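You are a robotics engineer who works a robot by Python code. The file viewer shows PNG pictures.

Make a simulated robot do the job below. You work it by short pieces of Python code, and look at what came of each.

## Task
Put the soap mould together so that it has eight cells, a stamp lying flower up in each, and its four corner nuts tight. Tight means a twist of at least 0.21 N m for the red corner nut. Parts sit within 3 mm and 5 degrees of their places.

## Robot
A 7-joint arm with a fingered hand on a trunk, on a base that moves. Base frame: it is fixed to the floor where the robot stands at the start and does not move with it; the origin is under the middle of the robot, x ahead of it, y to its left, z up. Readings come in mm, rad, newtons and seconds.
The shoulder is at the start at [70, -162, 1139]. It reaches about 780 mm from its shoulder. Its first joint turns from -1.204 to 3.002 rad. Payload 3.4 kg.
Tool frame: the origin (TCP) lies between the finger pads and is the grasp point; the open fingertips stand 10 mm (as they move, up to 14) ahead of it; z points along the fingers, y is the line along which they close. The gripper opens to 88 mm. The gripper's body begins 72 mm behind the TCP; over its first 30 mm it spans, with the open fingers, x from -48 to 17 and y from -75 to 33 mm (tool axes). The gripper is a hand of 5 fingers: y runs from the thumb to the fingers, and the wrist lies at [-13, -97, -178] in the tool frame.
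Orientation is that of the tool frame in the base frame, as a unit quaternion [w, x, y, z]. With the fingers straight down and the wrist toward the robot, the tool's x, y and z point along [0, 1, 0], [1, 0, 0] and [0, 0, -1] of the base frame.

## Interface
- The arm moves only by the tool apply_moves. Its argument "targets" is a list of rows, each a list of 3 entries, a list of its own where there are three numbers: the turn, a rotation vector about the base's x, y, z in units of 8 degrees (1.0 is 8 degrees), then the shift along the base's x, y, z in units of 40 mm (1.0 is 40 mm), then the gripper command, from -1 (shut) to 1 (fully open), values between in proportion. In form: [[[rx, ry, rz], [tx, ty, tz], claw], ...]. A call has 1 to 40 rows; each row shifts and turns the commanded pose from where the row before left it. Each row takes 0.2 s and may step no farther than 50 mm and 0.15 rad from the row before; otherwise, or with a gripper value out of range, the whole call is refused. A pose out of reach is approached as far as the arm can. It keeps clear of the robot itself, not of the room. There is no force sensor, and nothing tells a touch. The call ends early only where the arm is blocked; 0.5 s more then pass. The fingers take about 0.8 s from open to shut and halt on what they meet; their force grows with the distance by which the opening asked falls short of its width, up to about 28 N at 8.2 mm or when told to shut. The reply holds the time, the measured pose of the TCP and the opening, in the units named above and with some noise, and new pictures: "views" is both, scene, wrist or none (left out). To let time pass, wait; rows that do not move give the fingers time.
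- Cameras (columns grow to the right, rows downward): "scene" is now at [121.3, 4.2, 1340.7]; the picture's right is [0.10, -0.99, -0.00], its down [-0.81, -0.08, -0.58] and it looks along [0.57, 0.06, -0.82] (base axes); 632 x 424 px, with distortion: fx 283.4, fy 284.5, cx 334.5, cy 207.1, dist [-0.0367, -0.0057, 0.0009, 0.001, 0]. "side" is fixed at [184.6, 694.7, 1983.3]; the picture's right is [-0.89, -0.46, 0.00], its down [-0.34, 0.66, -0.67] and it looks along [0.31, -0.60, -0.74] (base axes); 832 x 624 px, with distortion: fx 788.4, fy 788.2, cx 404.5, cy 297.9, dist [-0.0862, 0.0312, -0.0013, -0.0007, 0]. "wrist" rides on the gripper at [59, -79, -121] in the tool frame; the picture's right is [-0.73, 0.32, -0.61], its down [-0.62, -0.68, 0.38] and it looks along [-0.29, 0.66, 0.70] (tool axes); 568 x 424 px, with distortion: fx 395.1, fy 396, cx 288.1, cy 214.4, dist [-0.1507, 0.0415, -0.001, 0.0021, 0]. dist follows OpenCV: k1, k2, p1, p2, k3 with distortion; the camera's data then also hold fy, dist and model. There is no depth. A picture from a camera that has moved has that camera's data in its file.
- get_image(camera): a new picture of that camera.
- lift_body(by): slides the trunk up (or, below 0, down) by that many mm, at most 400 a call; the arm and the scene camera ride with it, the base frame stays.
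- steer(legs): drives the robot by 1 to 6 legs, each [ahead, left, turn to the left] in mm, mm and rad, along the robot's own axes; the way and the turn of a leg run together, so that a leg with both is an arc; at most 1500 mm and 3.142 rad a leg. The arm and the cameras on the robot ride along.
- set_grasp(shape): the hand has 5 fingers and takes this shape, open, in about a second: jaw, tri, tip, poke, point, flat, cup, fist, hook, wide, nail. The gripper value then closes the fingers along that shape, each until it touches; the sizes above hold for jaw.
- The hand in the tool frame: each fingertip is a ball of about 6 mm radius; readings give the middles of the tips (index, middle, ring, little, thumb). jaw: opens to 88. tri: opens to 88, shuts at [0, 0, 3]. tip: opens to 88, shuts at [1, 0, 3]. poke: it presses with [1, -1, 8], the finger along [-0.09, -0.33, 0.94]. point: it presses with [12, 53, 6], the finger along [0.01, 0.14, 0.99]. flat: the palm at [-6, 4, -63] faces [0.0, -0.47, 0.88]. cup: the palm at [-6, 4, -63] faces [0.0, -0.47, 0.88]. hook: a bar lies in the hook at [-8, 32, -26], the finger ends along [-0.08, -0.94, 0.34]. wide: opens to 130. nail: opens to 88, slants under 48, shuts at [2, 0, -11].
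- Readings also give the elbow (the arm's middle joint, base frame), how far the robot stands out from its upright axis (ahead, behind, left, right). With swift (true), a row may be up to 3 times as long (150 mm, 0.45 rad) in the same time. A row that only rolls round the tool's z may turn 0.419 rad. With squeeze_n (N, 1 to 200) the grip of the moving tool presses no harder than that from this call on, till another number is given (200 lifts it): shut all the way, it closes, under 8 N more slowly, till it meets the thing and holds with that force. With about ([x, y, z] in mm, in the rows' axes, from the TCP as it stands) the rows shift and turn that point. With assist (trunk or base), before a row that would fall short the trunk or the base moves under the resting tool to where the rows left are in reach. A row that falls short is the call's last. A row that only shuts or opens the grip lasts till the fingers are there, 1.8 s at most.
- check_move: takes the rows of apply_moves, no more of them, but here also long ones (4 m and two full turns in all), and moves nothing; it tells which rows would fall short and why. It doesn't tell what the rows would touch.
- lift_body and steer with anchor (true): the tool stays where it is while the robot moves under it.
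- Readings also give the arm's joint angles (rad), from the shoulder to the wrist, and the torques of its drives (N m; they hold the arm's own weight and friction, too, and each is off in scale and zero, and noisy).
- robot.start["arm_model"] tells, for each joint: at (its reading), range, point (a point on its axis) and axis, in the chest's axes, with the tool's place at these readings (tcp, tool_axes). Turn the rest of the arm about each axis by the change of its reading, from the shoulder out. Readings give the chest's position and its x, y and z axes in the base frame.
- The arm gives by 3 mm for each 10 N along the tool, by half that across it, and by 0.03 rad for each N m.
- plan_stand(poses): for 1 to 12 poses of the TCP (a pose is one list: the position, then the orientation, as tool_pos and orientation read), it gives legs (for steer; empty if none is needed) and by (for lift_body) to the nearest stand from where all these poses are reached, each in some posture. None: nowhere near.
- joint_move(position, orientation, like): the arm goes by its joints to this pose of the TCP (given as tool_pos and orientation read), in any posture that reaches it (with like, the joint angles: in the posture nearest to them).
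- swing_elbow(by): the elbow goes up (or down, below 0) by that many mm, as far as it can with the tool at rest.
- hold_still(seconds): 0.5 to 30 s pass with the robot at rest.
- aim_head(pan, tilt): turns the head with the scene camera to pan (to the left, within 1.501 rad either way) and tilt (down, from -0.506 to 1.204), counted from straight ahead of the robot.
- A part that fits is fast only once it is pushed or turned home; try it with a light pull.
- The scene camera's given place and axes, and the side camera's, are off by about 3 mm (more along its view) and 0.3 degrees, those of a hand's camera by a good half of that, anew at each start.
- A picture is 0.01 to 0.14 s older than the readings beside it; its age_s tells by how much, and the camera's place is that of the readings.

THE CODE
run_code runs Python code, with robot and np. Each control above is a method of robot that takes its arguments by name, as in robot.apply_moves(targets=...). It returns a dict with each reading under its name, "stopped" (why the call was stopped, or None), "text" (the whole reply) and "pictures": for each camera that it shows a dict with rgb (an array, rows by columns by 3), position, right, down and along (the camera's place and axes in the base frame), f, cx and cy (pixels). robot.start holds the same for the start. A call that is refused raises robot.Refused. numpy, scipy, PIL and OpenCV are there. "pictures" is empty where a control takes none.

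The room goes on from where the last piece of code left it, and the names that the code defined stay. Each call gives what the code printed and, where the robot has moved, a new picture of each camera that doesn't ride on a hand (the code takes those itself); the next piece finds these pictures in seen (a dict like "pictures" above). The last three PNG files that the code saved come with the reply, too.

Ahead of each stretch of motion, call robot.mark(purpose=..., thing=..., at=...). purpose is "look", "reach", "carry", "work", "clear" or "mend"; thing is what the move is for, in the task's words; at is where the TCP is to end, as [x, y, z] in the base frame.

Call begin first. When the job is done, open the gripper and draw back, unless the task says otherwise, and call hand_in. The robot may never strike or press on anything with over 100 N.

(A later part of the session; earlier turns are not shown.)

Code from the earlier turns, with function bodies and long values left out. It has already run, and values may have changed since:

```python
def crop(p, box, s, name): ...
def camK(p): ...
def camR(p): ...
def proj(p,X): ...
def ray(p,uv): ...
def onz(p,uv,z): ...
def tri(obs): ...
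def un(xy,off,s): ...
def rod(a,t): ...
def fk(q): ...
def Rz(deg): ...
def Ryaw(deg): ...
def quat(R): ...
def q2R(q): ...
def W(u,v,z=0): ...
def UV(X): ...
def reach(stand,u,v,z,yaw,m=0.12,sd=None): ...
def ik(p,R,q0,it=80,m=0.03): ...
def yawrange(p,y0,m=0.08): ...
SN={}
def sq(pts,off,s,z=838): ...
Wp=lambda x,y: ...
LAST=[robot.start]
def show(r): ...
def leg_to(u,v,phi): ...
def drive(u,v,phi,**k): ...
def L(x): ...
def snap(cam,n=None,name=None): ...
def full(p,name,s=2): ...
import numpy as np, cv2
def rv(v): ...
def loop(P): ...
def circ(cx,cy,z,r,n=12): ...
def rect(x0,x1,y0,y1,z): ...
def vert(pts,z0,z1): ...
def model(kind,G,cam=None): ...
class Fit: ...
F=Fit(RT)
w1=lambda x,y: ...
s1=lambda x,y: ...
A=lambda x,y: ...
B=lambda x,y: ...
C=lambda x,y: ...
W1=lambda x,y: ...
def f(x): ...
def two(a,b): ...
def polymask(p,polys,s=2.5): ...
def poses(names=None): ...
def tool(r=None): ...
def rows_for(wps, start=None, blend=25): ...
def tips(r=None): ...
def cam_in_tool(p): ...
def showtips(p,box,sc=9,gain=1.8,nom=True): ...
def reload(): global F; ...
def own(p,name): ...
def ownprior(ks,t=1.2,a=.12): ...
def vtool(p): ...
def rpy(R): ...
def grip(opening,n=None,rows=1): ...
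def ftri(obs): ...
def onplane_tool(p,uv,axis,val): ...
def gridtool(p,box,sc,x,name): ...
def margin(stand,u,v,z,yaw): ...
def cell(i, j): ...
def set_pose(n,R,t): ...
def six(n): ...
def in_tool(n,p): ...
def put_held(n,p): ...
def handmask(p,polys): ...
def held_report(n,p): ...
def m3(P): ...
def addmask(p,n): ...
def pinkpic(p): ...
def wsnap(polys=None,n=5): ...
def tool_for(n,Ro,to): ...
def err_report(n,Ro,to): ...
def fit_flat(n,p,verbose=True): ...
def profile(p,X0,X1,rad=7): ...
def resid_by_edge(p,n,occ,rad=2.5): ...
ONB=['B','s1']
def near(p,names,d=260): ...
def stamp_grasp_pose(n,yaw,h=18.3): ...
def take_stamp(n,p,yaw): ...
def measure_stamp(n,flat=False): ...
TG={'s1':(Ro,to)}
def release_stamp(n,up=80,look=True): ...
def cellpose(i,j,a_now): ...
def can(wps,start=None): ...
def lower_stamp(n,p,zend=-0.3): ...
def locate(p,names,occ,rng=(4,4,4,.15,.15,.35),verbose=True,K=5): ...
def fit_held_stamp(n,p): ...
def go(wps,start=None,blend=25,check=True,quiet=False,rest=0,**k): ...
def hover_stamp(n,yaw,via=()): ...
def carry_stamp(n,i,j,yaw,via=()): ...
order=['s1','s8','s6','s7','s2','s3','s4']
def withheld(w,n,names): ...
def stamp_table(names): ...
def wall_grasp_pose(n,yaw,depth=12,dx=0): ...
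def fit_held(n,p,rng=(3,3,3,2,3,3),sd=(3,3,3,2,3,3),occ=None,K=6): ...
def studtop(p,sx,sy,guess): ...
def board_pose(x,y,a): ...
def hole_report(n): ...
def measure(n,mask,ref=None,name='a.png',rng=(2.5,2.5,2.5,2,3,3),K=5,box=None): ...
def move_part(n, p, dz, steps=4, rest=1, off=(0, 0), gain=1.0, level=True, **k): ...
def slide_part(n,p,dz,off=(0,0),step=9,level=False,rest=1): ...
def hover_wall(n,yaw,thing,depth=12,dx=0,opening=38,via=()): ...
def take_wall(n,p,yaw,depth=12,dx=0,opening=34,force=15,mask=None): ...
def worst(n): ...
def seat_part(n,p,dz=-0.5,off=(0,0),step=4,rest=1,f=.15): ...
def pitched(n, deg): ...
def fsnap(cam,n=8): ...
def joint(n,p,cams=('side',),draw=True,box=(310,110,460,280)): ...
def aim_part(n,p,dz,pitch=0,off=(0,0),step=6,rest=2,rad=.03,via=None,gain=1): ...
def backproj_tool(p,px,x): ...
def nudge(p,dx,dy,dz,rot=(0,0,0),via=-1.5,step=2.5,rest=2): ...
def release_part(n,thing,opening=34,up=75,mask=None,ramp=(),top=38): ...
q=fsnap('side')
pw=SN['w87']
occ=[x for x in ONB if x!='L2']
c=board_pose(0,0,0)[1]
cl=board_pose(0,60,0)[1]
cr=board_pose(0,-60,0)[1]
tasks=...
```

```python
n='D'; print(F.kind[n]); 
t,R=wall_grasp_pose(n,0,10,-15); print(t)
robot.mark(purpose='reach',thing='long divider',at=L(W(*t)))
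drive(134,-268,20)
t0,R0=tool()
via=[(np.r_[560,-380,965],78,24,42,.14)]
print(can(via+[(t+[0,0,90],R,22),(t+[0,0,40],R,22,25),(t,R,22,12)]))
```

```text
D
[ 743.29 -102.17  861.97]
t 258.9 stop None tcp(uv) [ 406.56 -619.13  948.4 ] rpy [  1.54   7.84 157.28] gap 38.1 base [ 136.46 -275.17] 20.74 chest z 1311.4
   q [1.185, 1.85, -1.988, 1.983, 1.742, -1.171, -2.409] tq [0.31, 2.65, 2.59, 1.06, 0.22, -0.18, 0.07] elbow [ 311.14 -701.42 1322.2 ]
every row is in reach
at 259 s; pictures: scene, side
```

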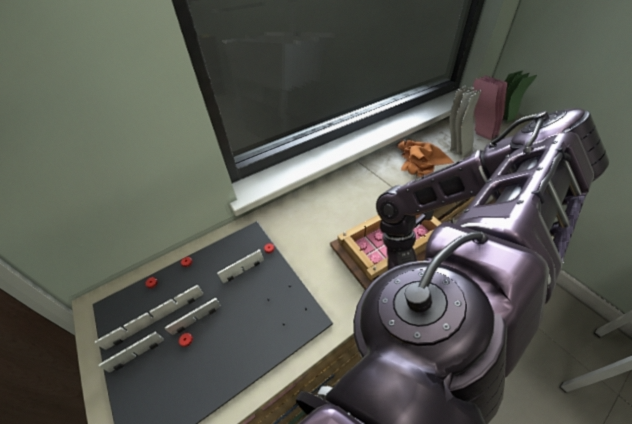

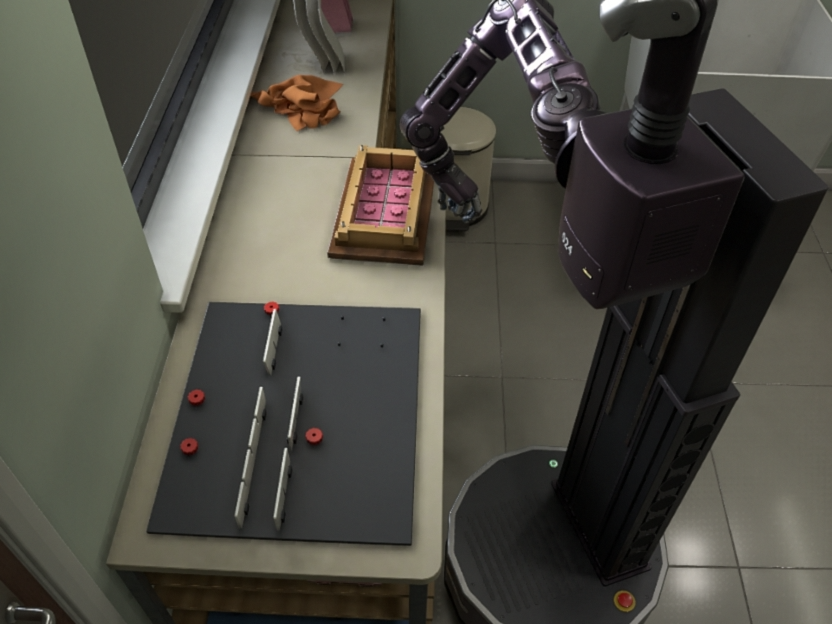

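```python
p=hover_wall(n,0,'long divider',depth=10,dx=-15,opening=22,via=via)
print(LAST[0]['fingertips']); print(vtool(p)[0]-t)
q=fsnap('side'); crop(q,(310,110,460,280),6,'a.png')
```

```text
t 265.0 stop None tcp(uv) [ 742.58 -100.05  900.8 ] rpy [ 0.13  0.22 -0.29] gap 22.1 base [ 136.5  -275.08] 20.74 chest z 1304.6
   q [1.094, 0.195, -1.522, 0.986, 0.527, -1.115, 1.449] tq [12.9, -0.23, 2.9, 1.8, -0.68, 0.04, 0.05] elbow [ 525.95 -331.96 1165.1 ]
locate [217, 217, 217] n=469 med 0.12 inl 0.93 [ 0.75 -0.97  0.16 -0.05  0.16 -0.04] sd [0.09 0.22 0.1 ]
D refit [ 0.   -0.02  0.  ] 89.69502171930058
[[6.8, 17.2, 3.0], [-7.0, 16.6, 3.4], [-21.6, -4.3, -46.0], [-30.4, -6.8, -51.8], [-0.3, -18.0, 2.3]]
[-0.6   1.65 39.16]
at 265 s; pictures: scene, side, c.png, a.png
```

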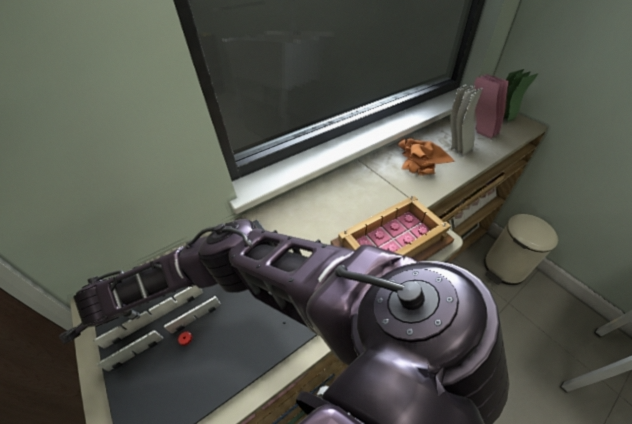

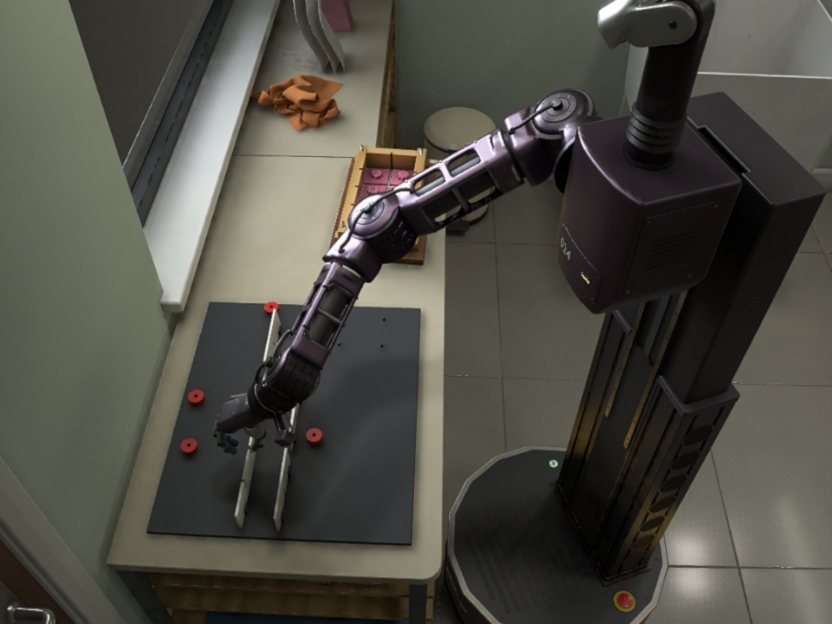

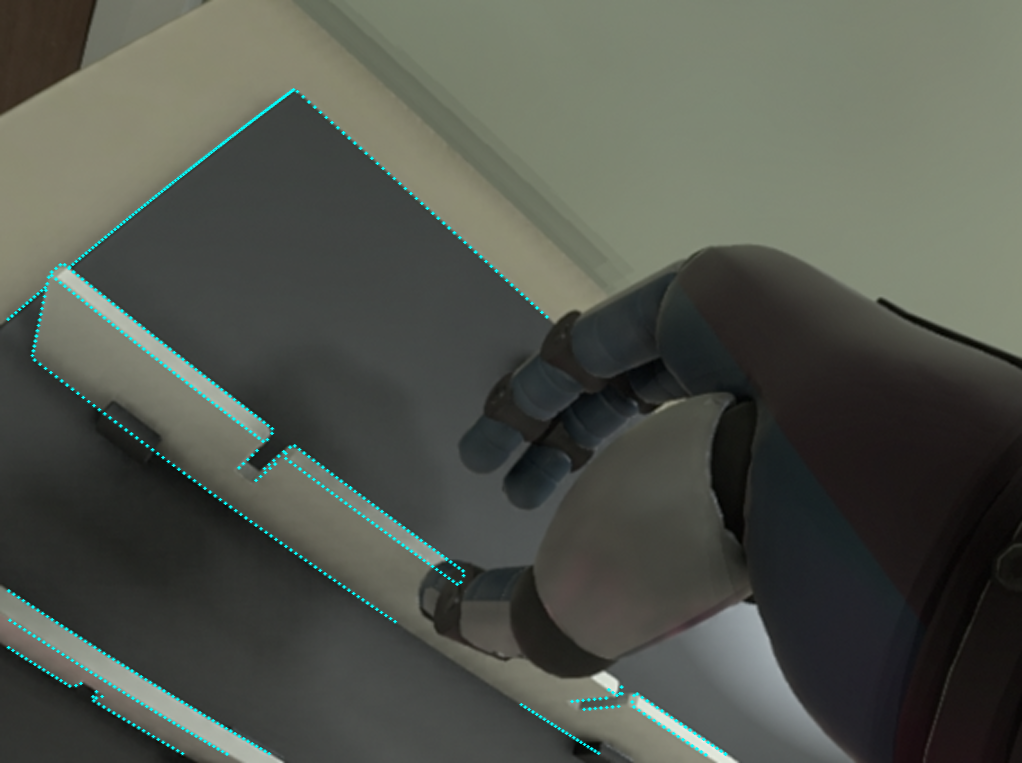

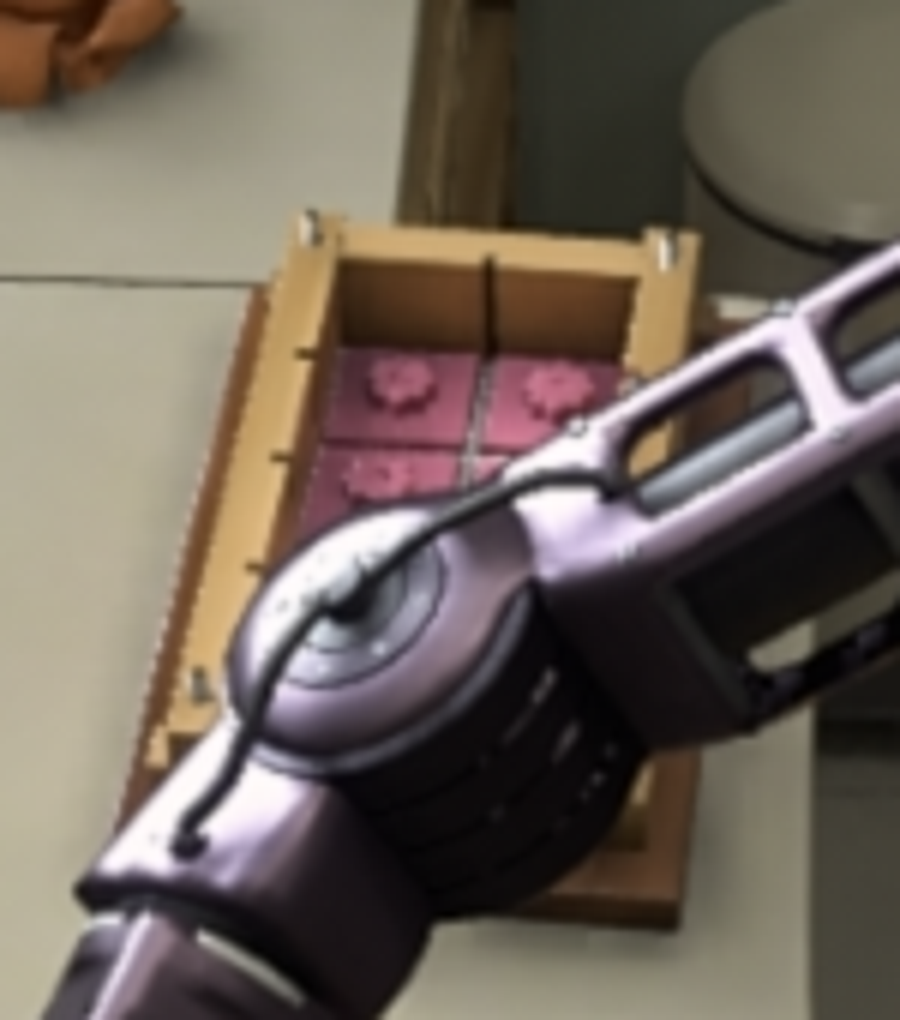

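```python
p=take_wall(n,p,0,depth=10,dx=-15,opening=20,force=12)
TG['D']=board_pose(0,0,90); TG['D']=(TG['D'][0],TG['D'][1]+[0,0,2.6])
full(p,'a.png',2.29)
```

```text
t 267.7 stop None tcp(uv) [ 743.11 -103.17  859.9 ] rpy [ 0.09 -0.35 -0.45] gap 0.0 base [ 136.5  -275.08] 20.74 chest z 1304.5
   q [1.031, 0.129, -1.525, 0.813, 0.476, -0.993, 1.45] tq [12.68, -1.01, 2.59, 1.21, -0.59, 0.14, 0.03] elbow [ 511.85 -315.85 1146.1 ]
   tips [[8.0, 3.2, 4.8], [-6.4, 4.9, 3.1]] [0.0, -7.7, 3.5]
locate [90, 90, 90] n=239 med 0.12 inl 0.87 [ 0.48  0.52 -0.55 -0.03  0.23 -0.03] sd [0.07 0.22 0.17]
held [172, 172, 172, 172, 172, 172] med 0.11 inl 0.92 sd [0.06 0.04 0.09 0.04 0.09 0.06]
   D in hand [-14.58  -1.44  34.2 ] rot(y,x,-z of tool) [-0.2   1.23  0.49]
D [ 742.24 -117.08   -0.29   90.02    0.91    0.02]
at 268 s; pictures: scene, side, c.png, a.png
```

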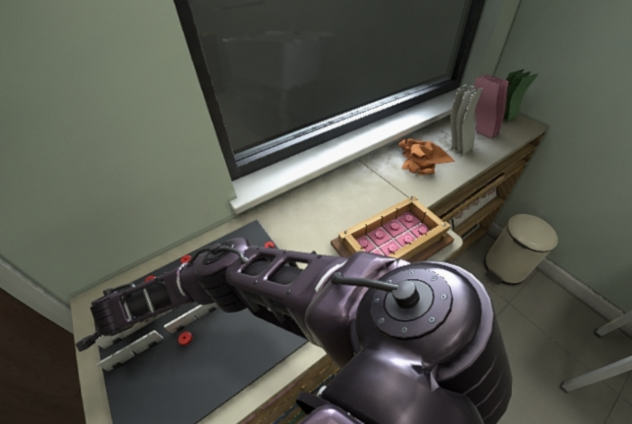

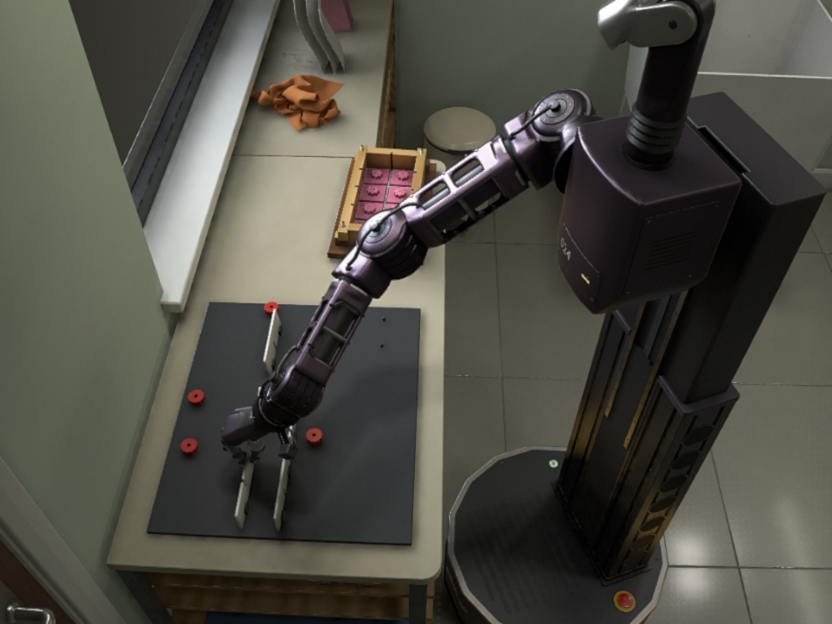

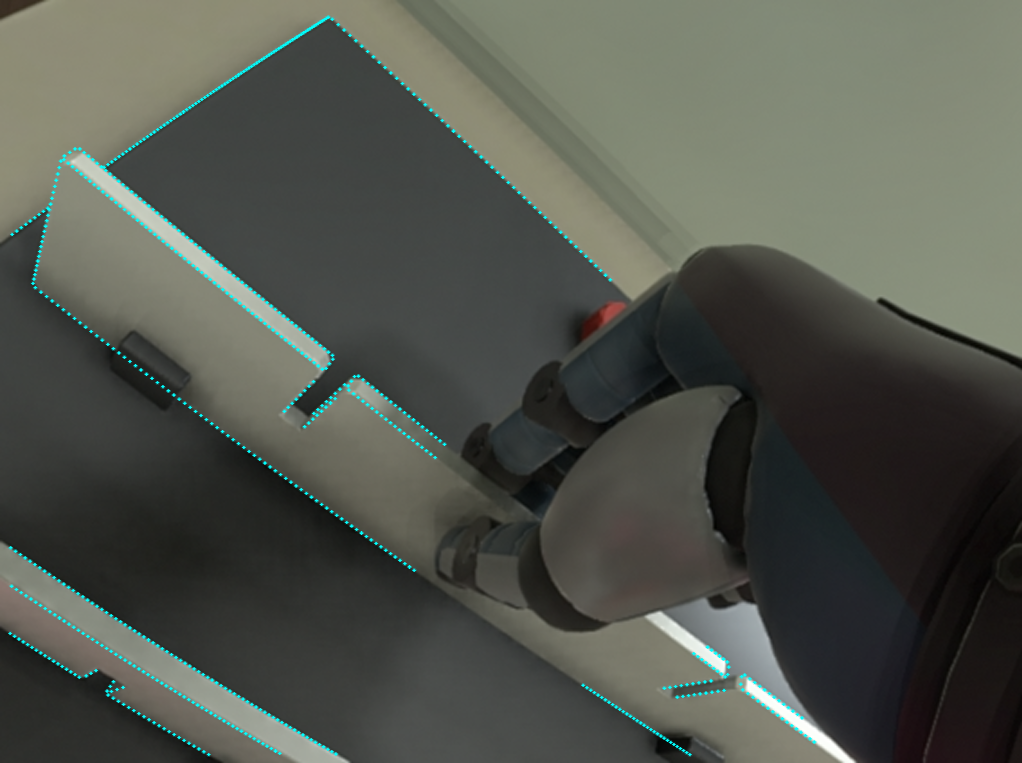

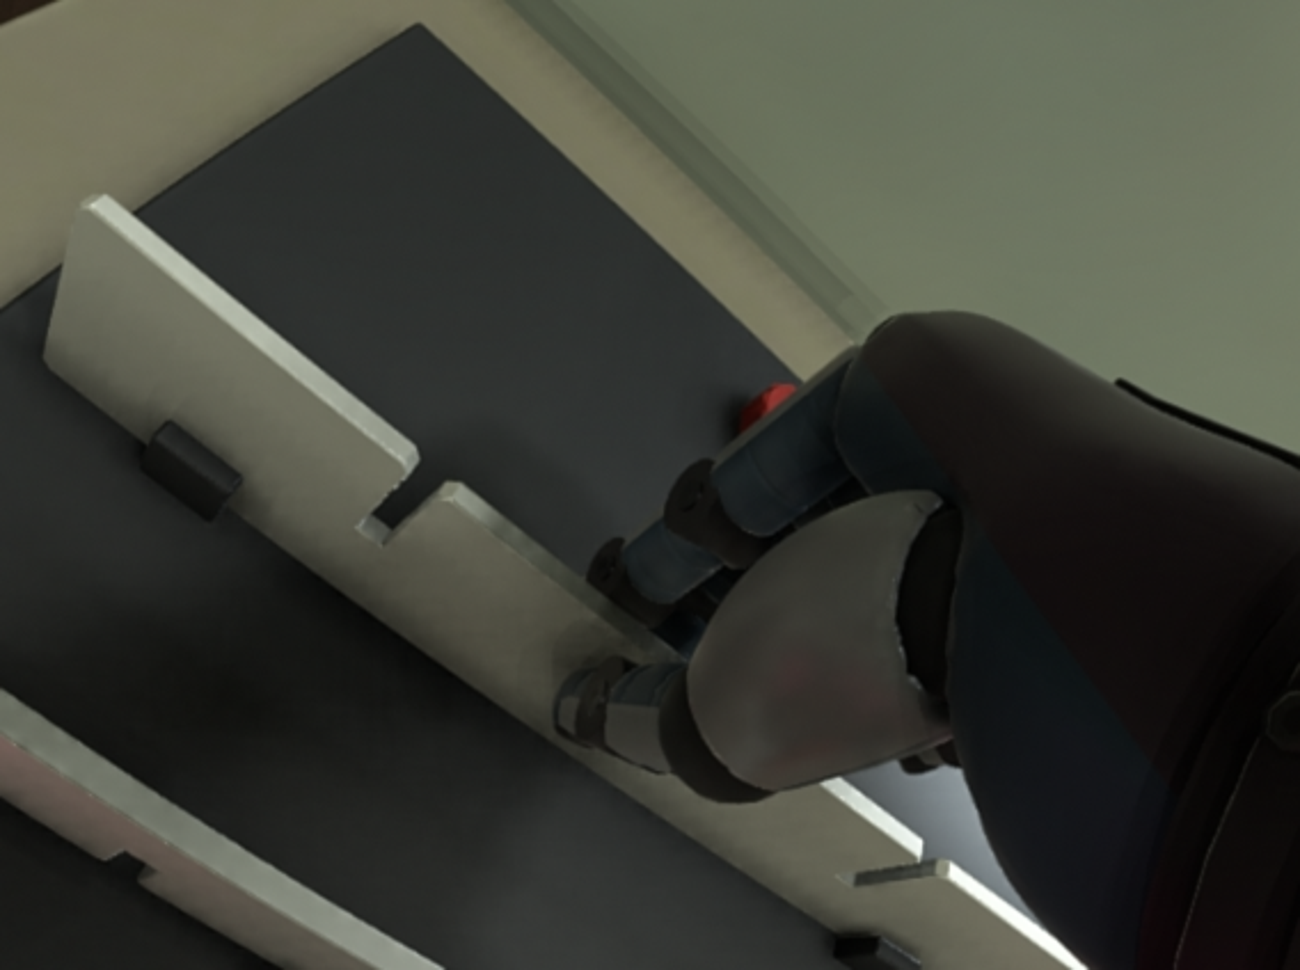

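```python
HAND_D=[[(545,700),(580,650),(615,640),(578,575),(600,528),(655,500),(690,452),(855,333),(900,303),(950,303),(1300,438),(1300,970),(1060,970),(950,785),(890,782),(830,785),(740,812),(660,788),(555,748)]]
t0,R0=tool()
t1,R1=tool_for(n,pitched(n,1.5),TG[n][1]+[0,0,66]); tf,_=tool_for(n,*TG[n])
robot.mark(purpose='carry',thing='long divider',at=L(W(*tf)))
wps=[(t0+[0,0,20],R0,None,10),(np.r_[t0[:2],950],R0,None,35),(np.r_[t1[:2]+[20,70],975],R1,None,40),(np.r_[t1[:2],965],R1,None,25),(t1,R1,None,15)]
print(t1,rpy(R1),can(wps),len(rows_for(wps)[0]))
go(wps,blend=20,rest=2); print(LAST[0]['fingertips'])
p=measure(n,HAND_D,rng=(4,4,4,4,6,6),K=8)
```

```text
[ 556.87 -741.51  941.71] [-1.3  -1.24 -4.79] every row is in reach 25
t 273.9 stop None tcp(uv) [ 559.21 -740.44  945.2 ] rpy [-1.19 -1.1  -4.31] gap 0.0 base [ 136.5  -275.08] 20.74 chest z 1304.4
   q [1.141, 1.906, -2.065, 1.627, 0.272, -0.045, 1.47] tq [-0.57, 3.54, 3.38, -1.09, 0.02, 0.07, 0.05] elbow [ 294.17 -706.28 1324.6 ]
[[10.3, 1.1, 3.2], [-9.3, 5.6, 1.9], [-20.9, -4.3, -55.9], [-30.5, -3.9, -59.1], [0.5, -8.7, 2.9]]
held [97, 96, 93, 90, 88, 83, 16, 14] med 0.21 inl 0.85 sd [0.28 0.39 0.49 0.26 0.24 0.4 ]
   D in hand [-12.74  -3.3   30.77] rot(y,x,-z of tool) [-1.13  1.68  7.61]
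locate [486, 486, 486, 485, 483, 483, 268, 247] n=1062 med 0.27 inl 0.83 [-1.99  0.62  0.86  0.06  0.04 -0.03] sd [0.18 0.15 0.14]
   ends off (board axes) [-18.01   2.3   69.22] [13.26  4.51 78.02] rot [-2.15  0.68  7.45]
at 274 s; pictures: scene, side, a.png
```

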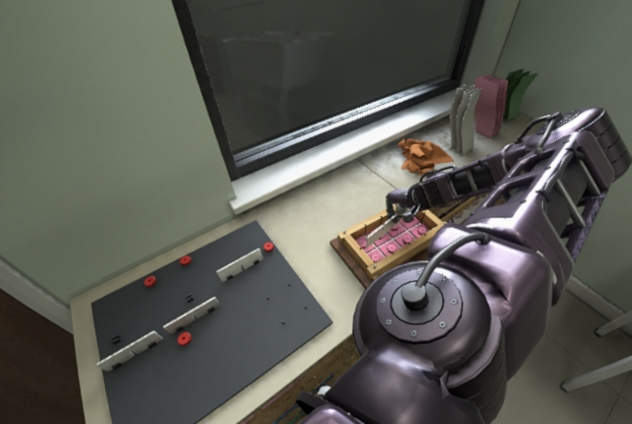

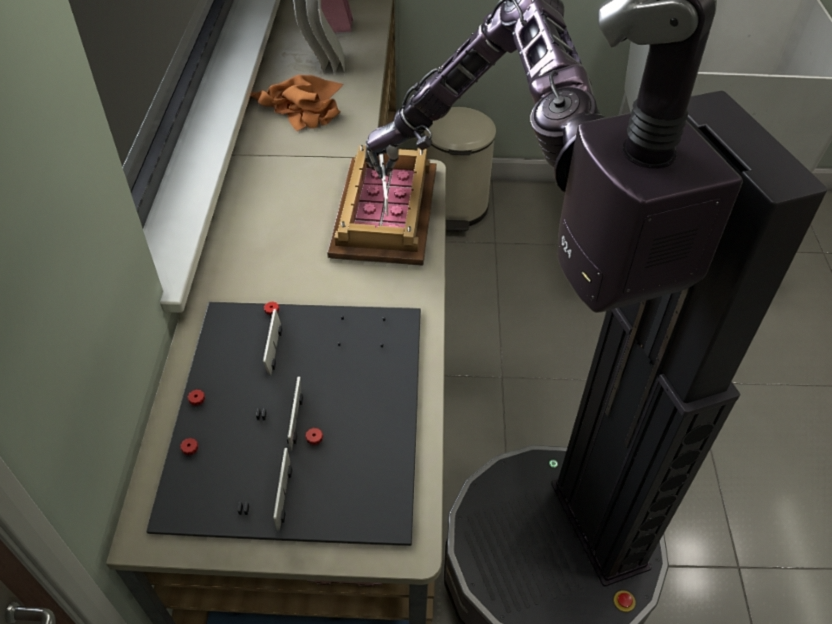

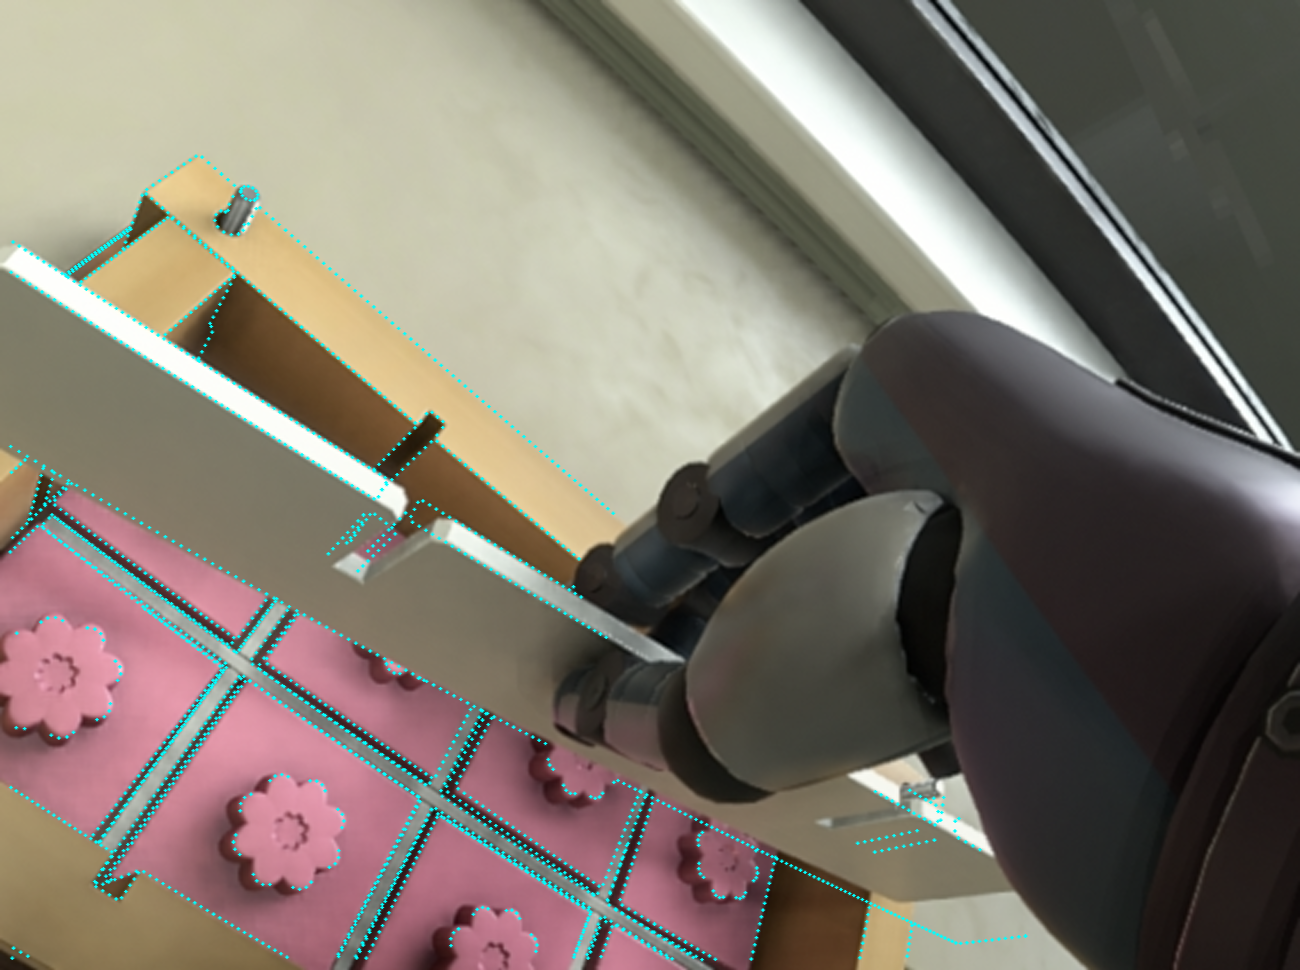

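```python
Rn,tn=F.pose(n); t_,R_=vtool(p); g=t_+R_@[0,-1.5,3]
best=[]
for yw in (4,7):
  for pt in (-4,0,4):
    Rr=Rz(yw)@rv(np.radians([pt,0,0])); set_pose(n,Rr@Rn,g+Rr@(tn-g)+[0,-2,-2])
    k6=six(n); out=F.multi(p,[n],[n],k6,(4,4,4,3,5,4),{k:(F.G[k],8) for k in k6},K=4,step=3); best.append((out[0][0],out[0][1])); print(yw,pt,round(out[0][0]))
best.sort(key=lambda x:-x[0]); F.G.update(best[0][1]); fit_held(n,p,rng=(1,1,1,1,1,1),K=3)
locate(p,ONB,ONB+[n]); put_held(n,p); hole_report(n); F.draw(p,ONB+[n],'a.png',occ=ONB+[n],gain=1.15);
```

```text
4 -4 132
4 0 144
4 4 174
7 -4 131
7 0 144
7 4 173
held [174, 174, 174] med 0.11 inl 0.92 sd [0.15 0.17 0.29 0.06 0.11 0.11]
   D in hand [-11.42   0.31  37.53] rot(y,x,-z of tool) [ 4.79  2.53 11.36]
locate [490, 489, 489, 488, 488] n=1072 med 0.26 inl 0.83 [-1.97  0.61  0.88  0.06  0.04 -0.03] sd [0.18 0.15 0.14]
   ends off (board axes) [-21.97   2.03  75.05] [24.72  7.16 58.77] rot [ 3.75  1.55 11.24]
at 274 s; pictures: a.png
```

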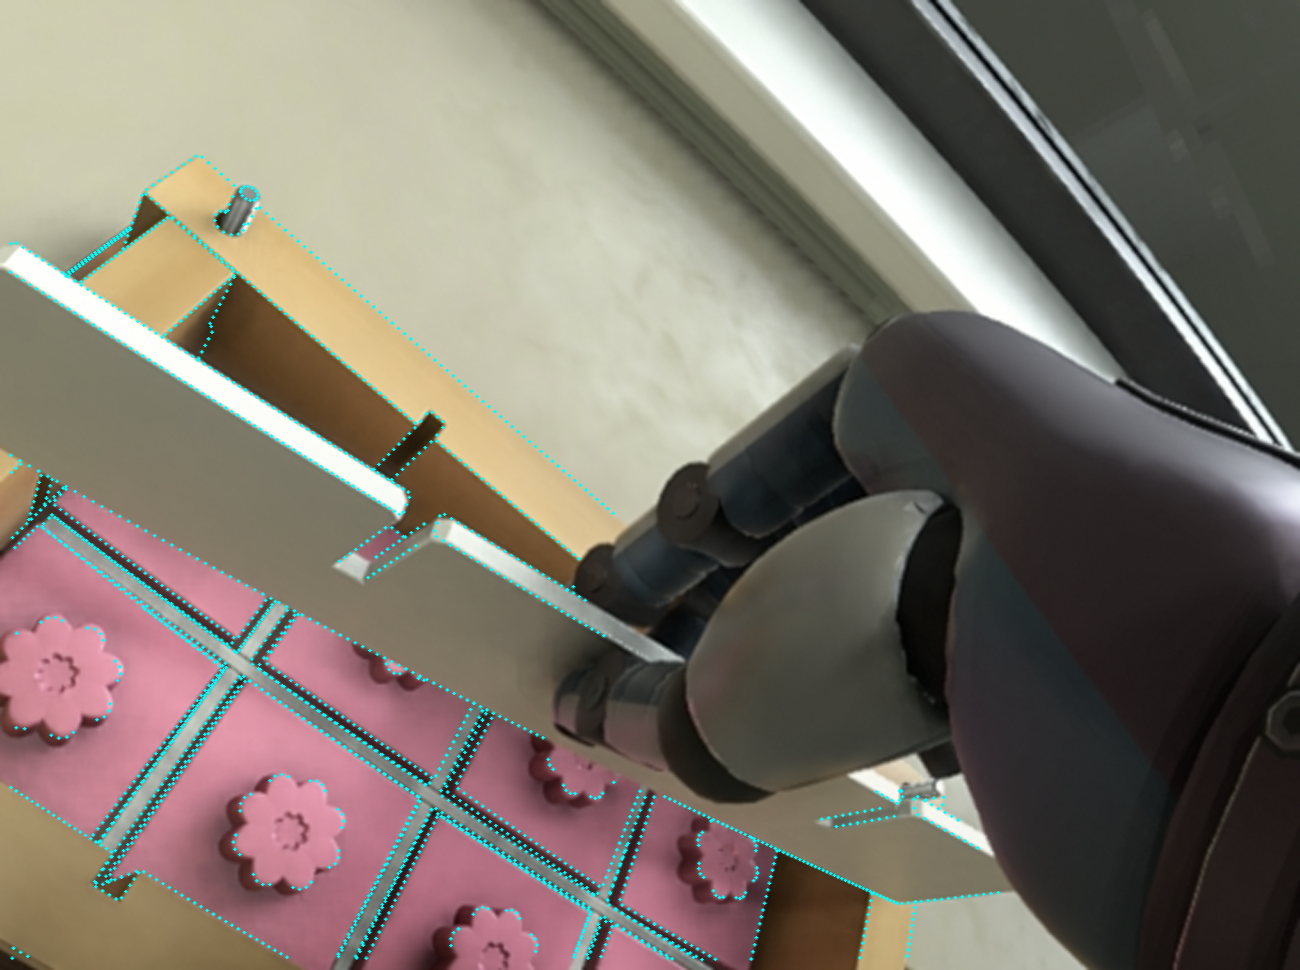

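```python
STS=['s1','s8','s4','s2','s6','s7','s5','s3']; WL=['S1','S2','L1','L2']
def refit_board(views,names,sd=(0.7,0.7,0.7),occ=None,held=None,step=3,zfree=False):
    occ=ONB+([held] if held else []); free=[]; pr={}
    for s in names:
        for k,d in zip(('.u','.v','.a'),sd): free.append(s+k); pr[s+k]=(F.G[s+k],d if not(k=='.a' and s in WL) else .3)
        if zfree and s in WL: k=six(s)[2]; free.append(k); pr[k]=(0,1.0)
    for v in views: free+=v['ks']; pr.update(ownprior(v['ks'],2,.1) if v['cam']=='wrist' else ownprior(v['ks'],1.5,.02))
    F.solve([(v,ONB,occ) for v in views],free,rads=(3,2,1.3),prior=pr,verbose=True,step=step)
def wall_table():
    for s in WL:
        if s in ONB: print(s,end=''); hole_report(s)
print(six('S1'))
for s in WL:
    R_,t_=F.pose(s); set_pose(s,Rz(F.G[s+'.a']),np.r_[t_[:2],TG[s][1][2]])
refit_board([p],STS+WL,held=n,zfree=True); stamp_table(STS); wall_table()
put_held(n,p); F.draw(p,ONB+[n],'a.png',occ=ONB+[n],gain=1.15);
```

```text
['S1.u', 'S1.v', 'S1.z', 'S1.a', 'S1.rx', 'S1.ry']
   wrist 1356 med|r| 0.13 inl 0.91
s1 [ 29.77 -89.73] rot 1.6 x 2.4 57.1 y -117.1 -62.4
s8 [ 30.1  -30.85] rot -0.2 x 3.4 56.8 y -57.6 -4.1
s4 [29.65 29.55] rot 0.5 x 2.8 56.5 y 2.7 56.4
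s2 [29.86 90.88] rot 0.5 x 3.0 56.7 y 64.0 117.8
s6 [-30.13 -90.58] rot -0.4 x -56.9 -3.3 y -117.4 -63.8
s7 [-30.35 -29.92] rot 0.3 x -57.1 -3.6 y -56.7 -3.1
s5 [-29.73  29.78] rot -0.1 x -56.4 -3.0 y 3.1 56.5
s3 [-29.67  90.07] rot -1.3 x -56.9 -2.5 y 62.8 117.3
S1   ends off (board axes) [-0.53 -1.18 -0.12] [-0.53 -1.16 -0.12] rot [ 0.    0.   -0.01]
S2   ends off (board axes) [0.15 0.85 0.18] [0.15 0.86 0.18] rot [0. 0. 0.]
L1   ends off (board axes) [-0.25  0.83 -0.21] [-0.32  0.83 -0.21] rot [ 0.    0.   -0.02]
L2   ends off (board axes) [ 0.07 -1.04 -0.51] [ 0.88 -1.04 -0.51] rot [ 0.    0.   -0.18]
at 274 s; pictures: a.png
```

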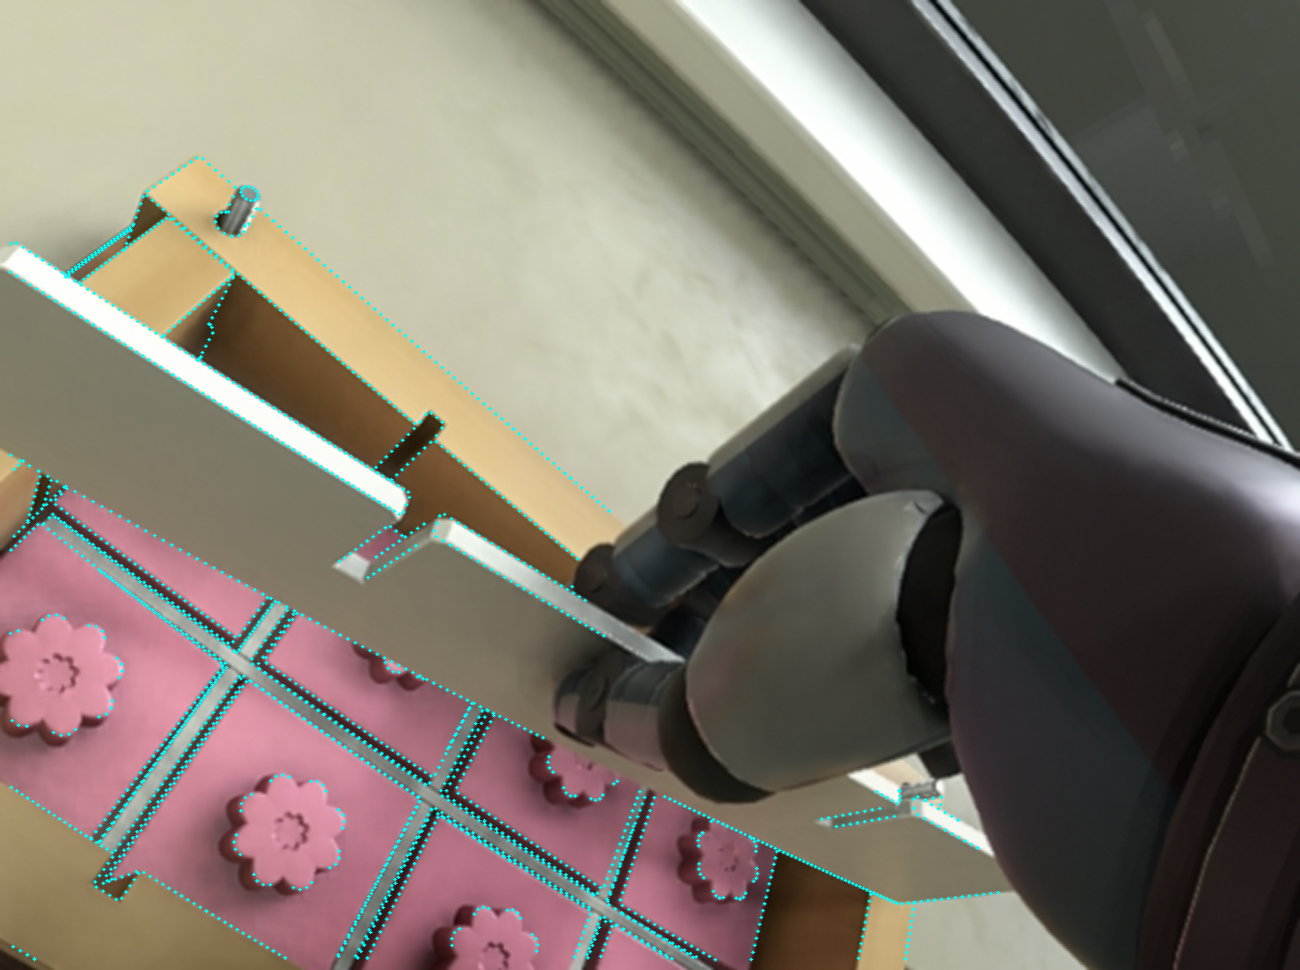

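```python
TG['D']=board_pose(-0.09,-0.1,90-0.21); TG['D']=(TG['D'][0],TG['D'][1]+[0,0,2.6])
aim_part(n,p,54,-1.5,via=-5,rad=.04); print(LAST[0]['fingertips'])
p=measure(n,HAND_D,rng=(3,3,3,3,3,3),K=8); qs=joint(n,p)
```

```text
step [  0.4   -3.27 -13.5 ] [ -2.21  -1.32 -11.48]
t 276.2 stop None tcp(uv) [ 559.12 -745.36  931.6 ] rpy [ -3.13  -2.52 -15.94] gap 0.0 base [ 136.5  -275.08] 20.74 chest z 1304.4
   q [1.381, 1.915, -2.244, 1.679, 0.227, -0.298, 1.58] tq [-0.59, 1.32, 3.59, -0.6, -0.16, 0.01, 0.01] elbow [ 285.09 -704.46 1304.5 ]
[[10.3, 1.1, 3.2], [-9.3, 5.6, 1.9], [-20.9, -4.3, -55.9], [-30.5, -3.9, -59.1], [1.1, -8.1, 3.3]]
held [181, 181, 181, 181, 181, 180, 155, 151] med 0.10 inl 0.95 sd [0.13 0.2  0.3  0.07 0.11 0.11]
   D in hand [-11.3    0.1   37.04] rot(y,x,-z of tool) [ 4.88  2.33 11.19]
locate [511, 511, 511, 511, 510, 510, 509, 233] n=1028 med 0.17 inl 0.91 [-2.11  1.3   0.63 -0.04  0.01  0.  ] sd [0.16 0.12 0.12]
   ends off (board axes) [ 1.12 -1.11 56.11] [ 0.02 -1.02 49.69] rot [ 1.53 -0.09 -0.26]
   wrist 600 med 0.09 [-2.14  1.27  0.6  -0.04 -0.    0.01]
   side 92 med 0.32 [-0.44  0.81  0.01  0.01 -0.01 -0.  ]
   ends off (board axes) [ 1.06 -1.09 56.2 ] [ 0.05 -1.   49.67] rot [ 1.55 -0.12 -0.24]
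at 276 s; pictures: scene, side, a.png, b.png
```

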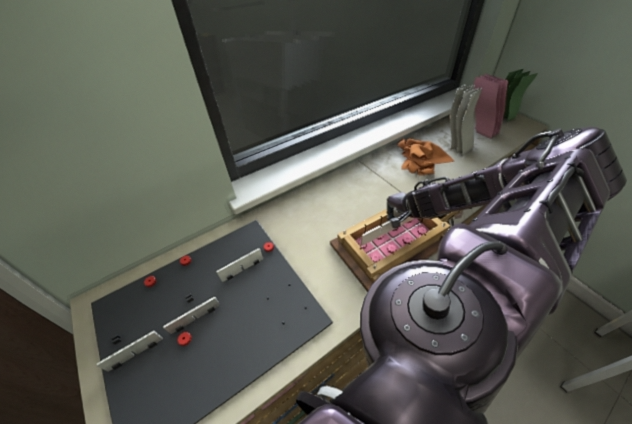

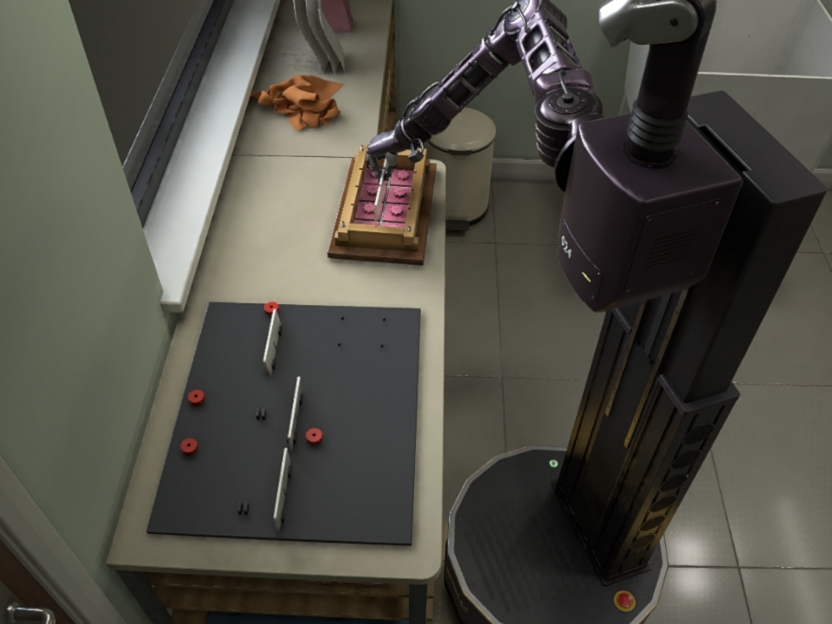

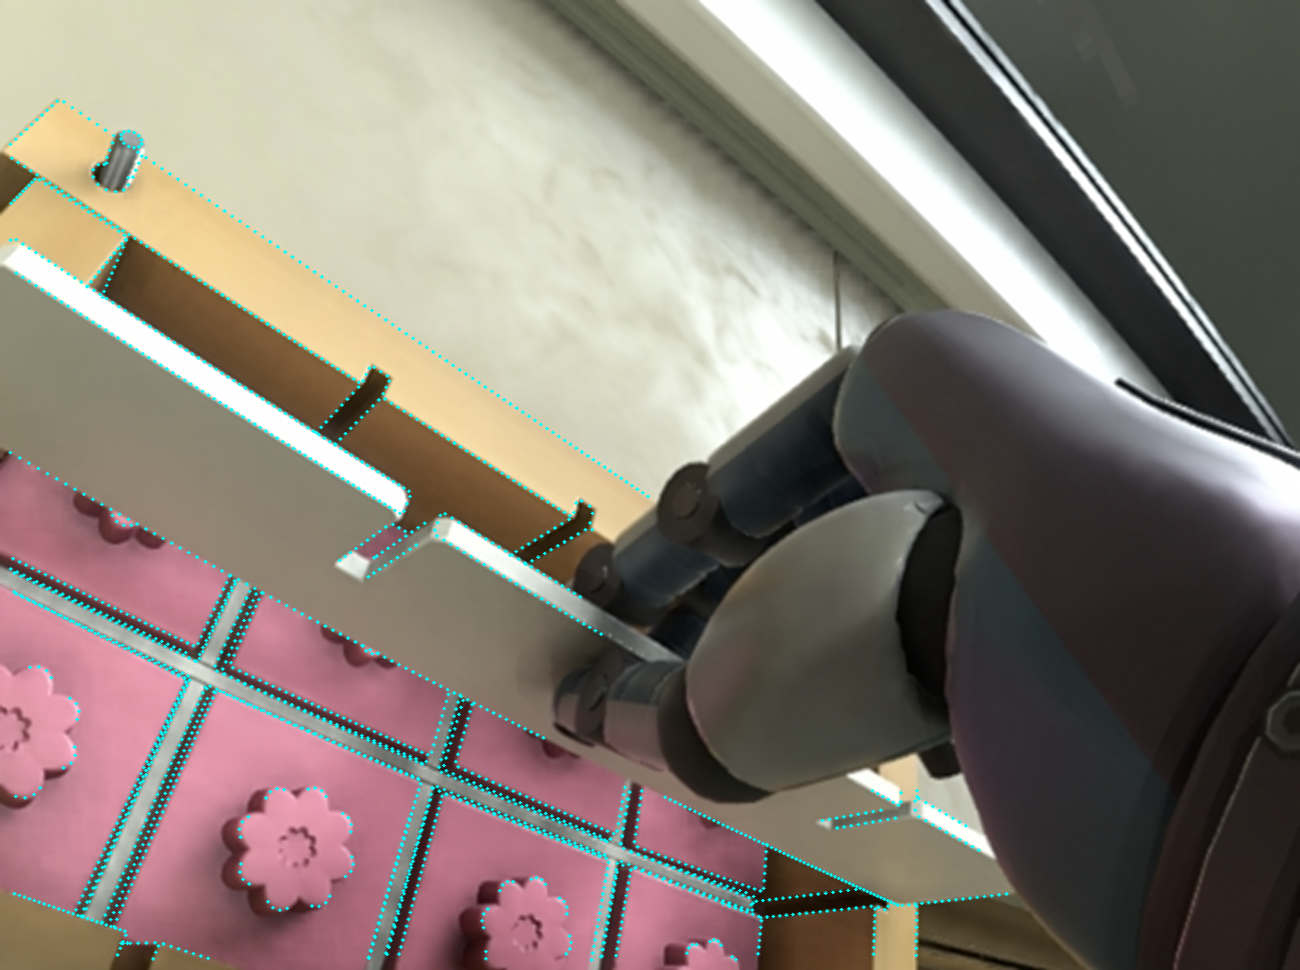

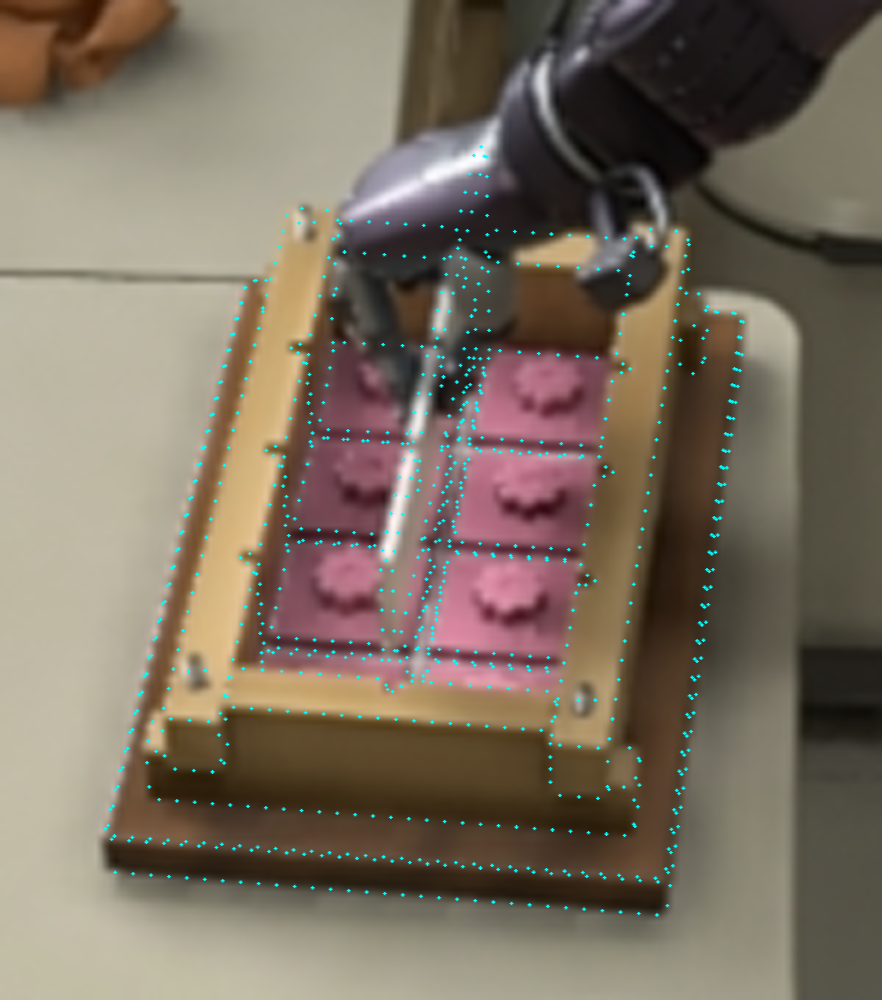

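```python
nudge(p,0,0.5,-8.3,via=-3)
p=measure(n,HAND_D,rng=(2,2,2,2,2,2),K=5); qs=joint(n,p)
```

```text
t 277.6 stop None tcp(uv) [ 558.51 -744.3   922.3 ] rpy [ -3.13  -2.52 -15.94] gap 0.0 base [ 136.5  -275.08] 20.74 chest z 1304.4
   q [1.443, 1.906, -2.311, 1.662, 0.19, -0.3, 1.606] tq [-0.69, 0.98, 3.44, -0.41, -0.15, 0.01, 0.02] elbow [ 285.04 -705.98 1299.7 ]
held [179, 179, 179, 179, 179] med 0.10 inl 0.96 sd [0.13 0.21 0.3  0.07 0.12 0.11]
   D in hand [-11.28   0.17  37.16] rot(y,x,-z of tool) [ 4.85  2.29 11.09]
locate [533, 533, 533, 533, 286] n=1054 med 0.18 inl 0.92 [-2.01  0.76  0.49 -0.01  0.09 -0.07] sd [0.15 0.11 0.12]
   ends off (board axes) [ 1.48 -0.33 47.45] [ 0.1  -0.24 41.14] rot [ 1.5  -0.09 -0.33]
   wrist 592 med 0.10 [-1.93  0.74  0.52 -0.01  0.12 -0.06]
   side 94 med 0.29 [-0.48  1.09  0.22  0.   -0.01 -0.  ]
   ends off (board axes) [ 1.4  -0.29 47.64] [ 0.12 -0.2  41.22] rot [ 1.53 -0.11 -0.31]
at 278 s; pictures: scene, side, a.png, b.png
```

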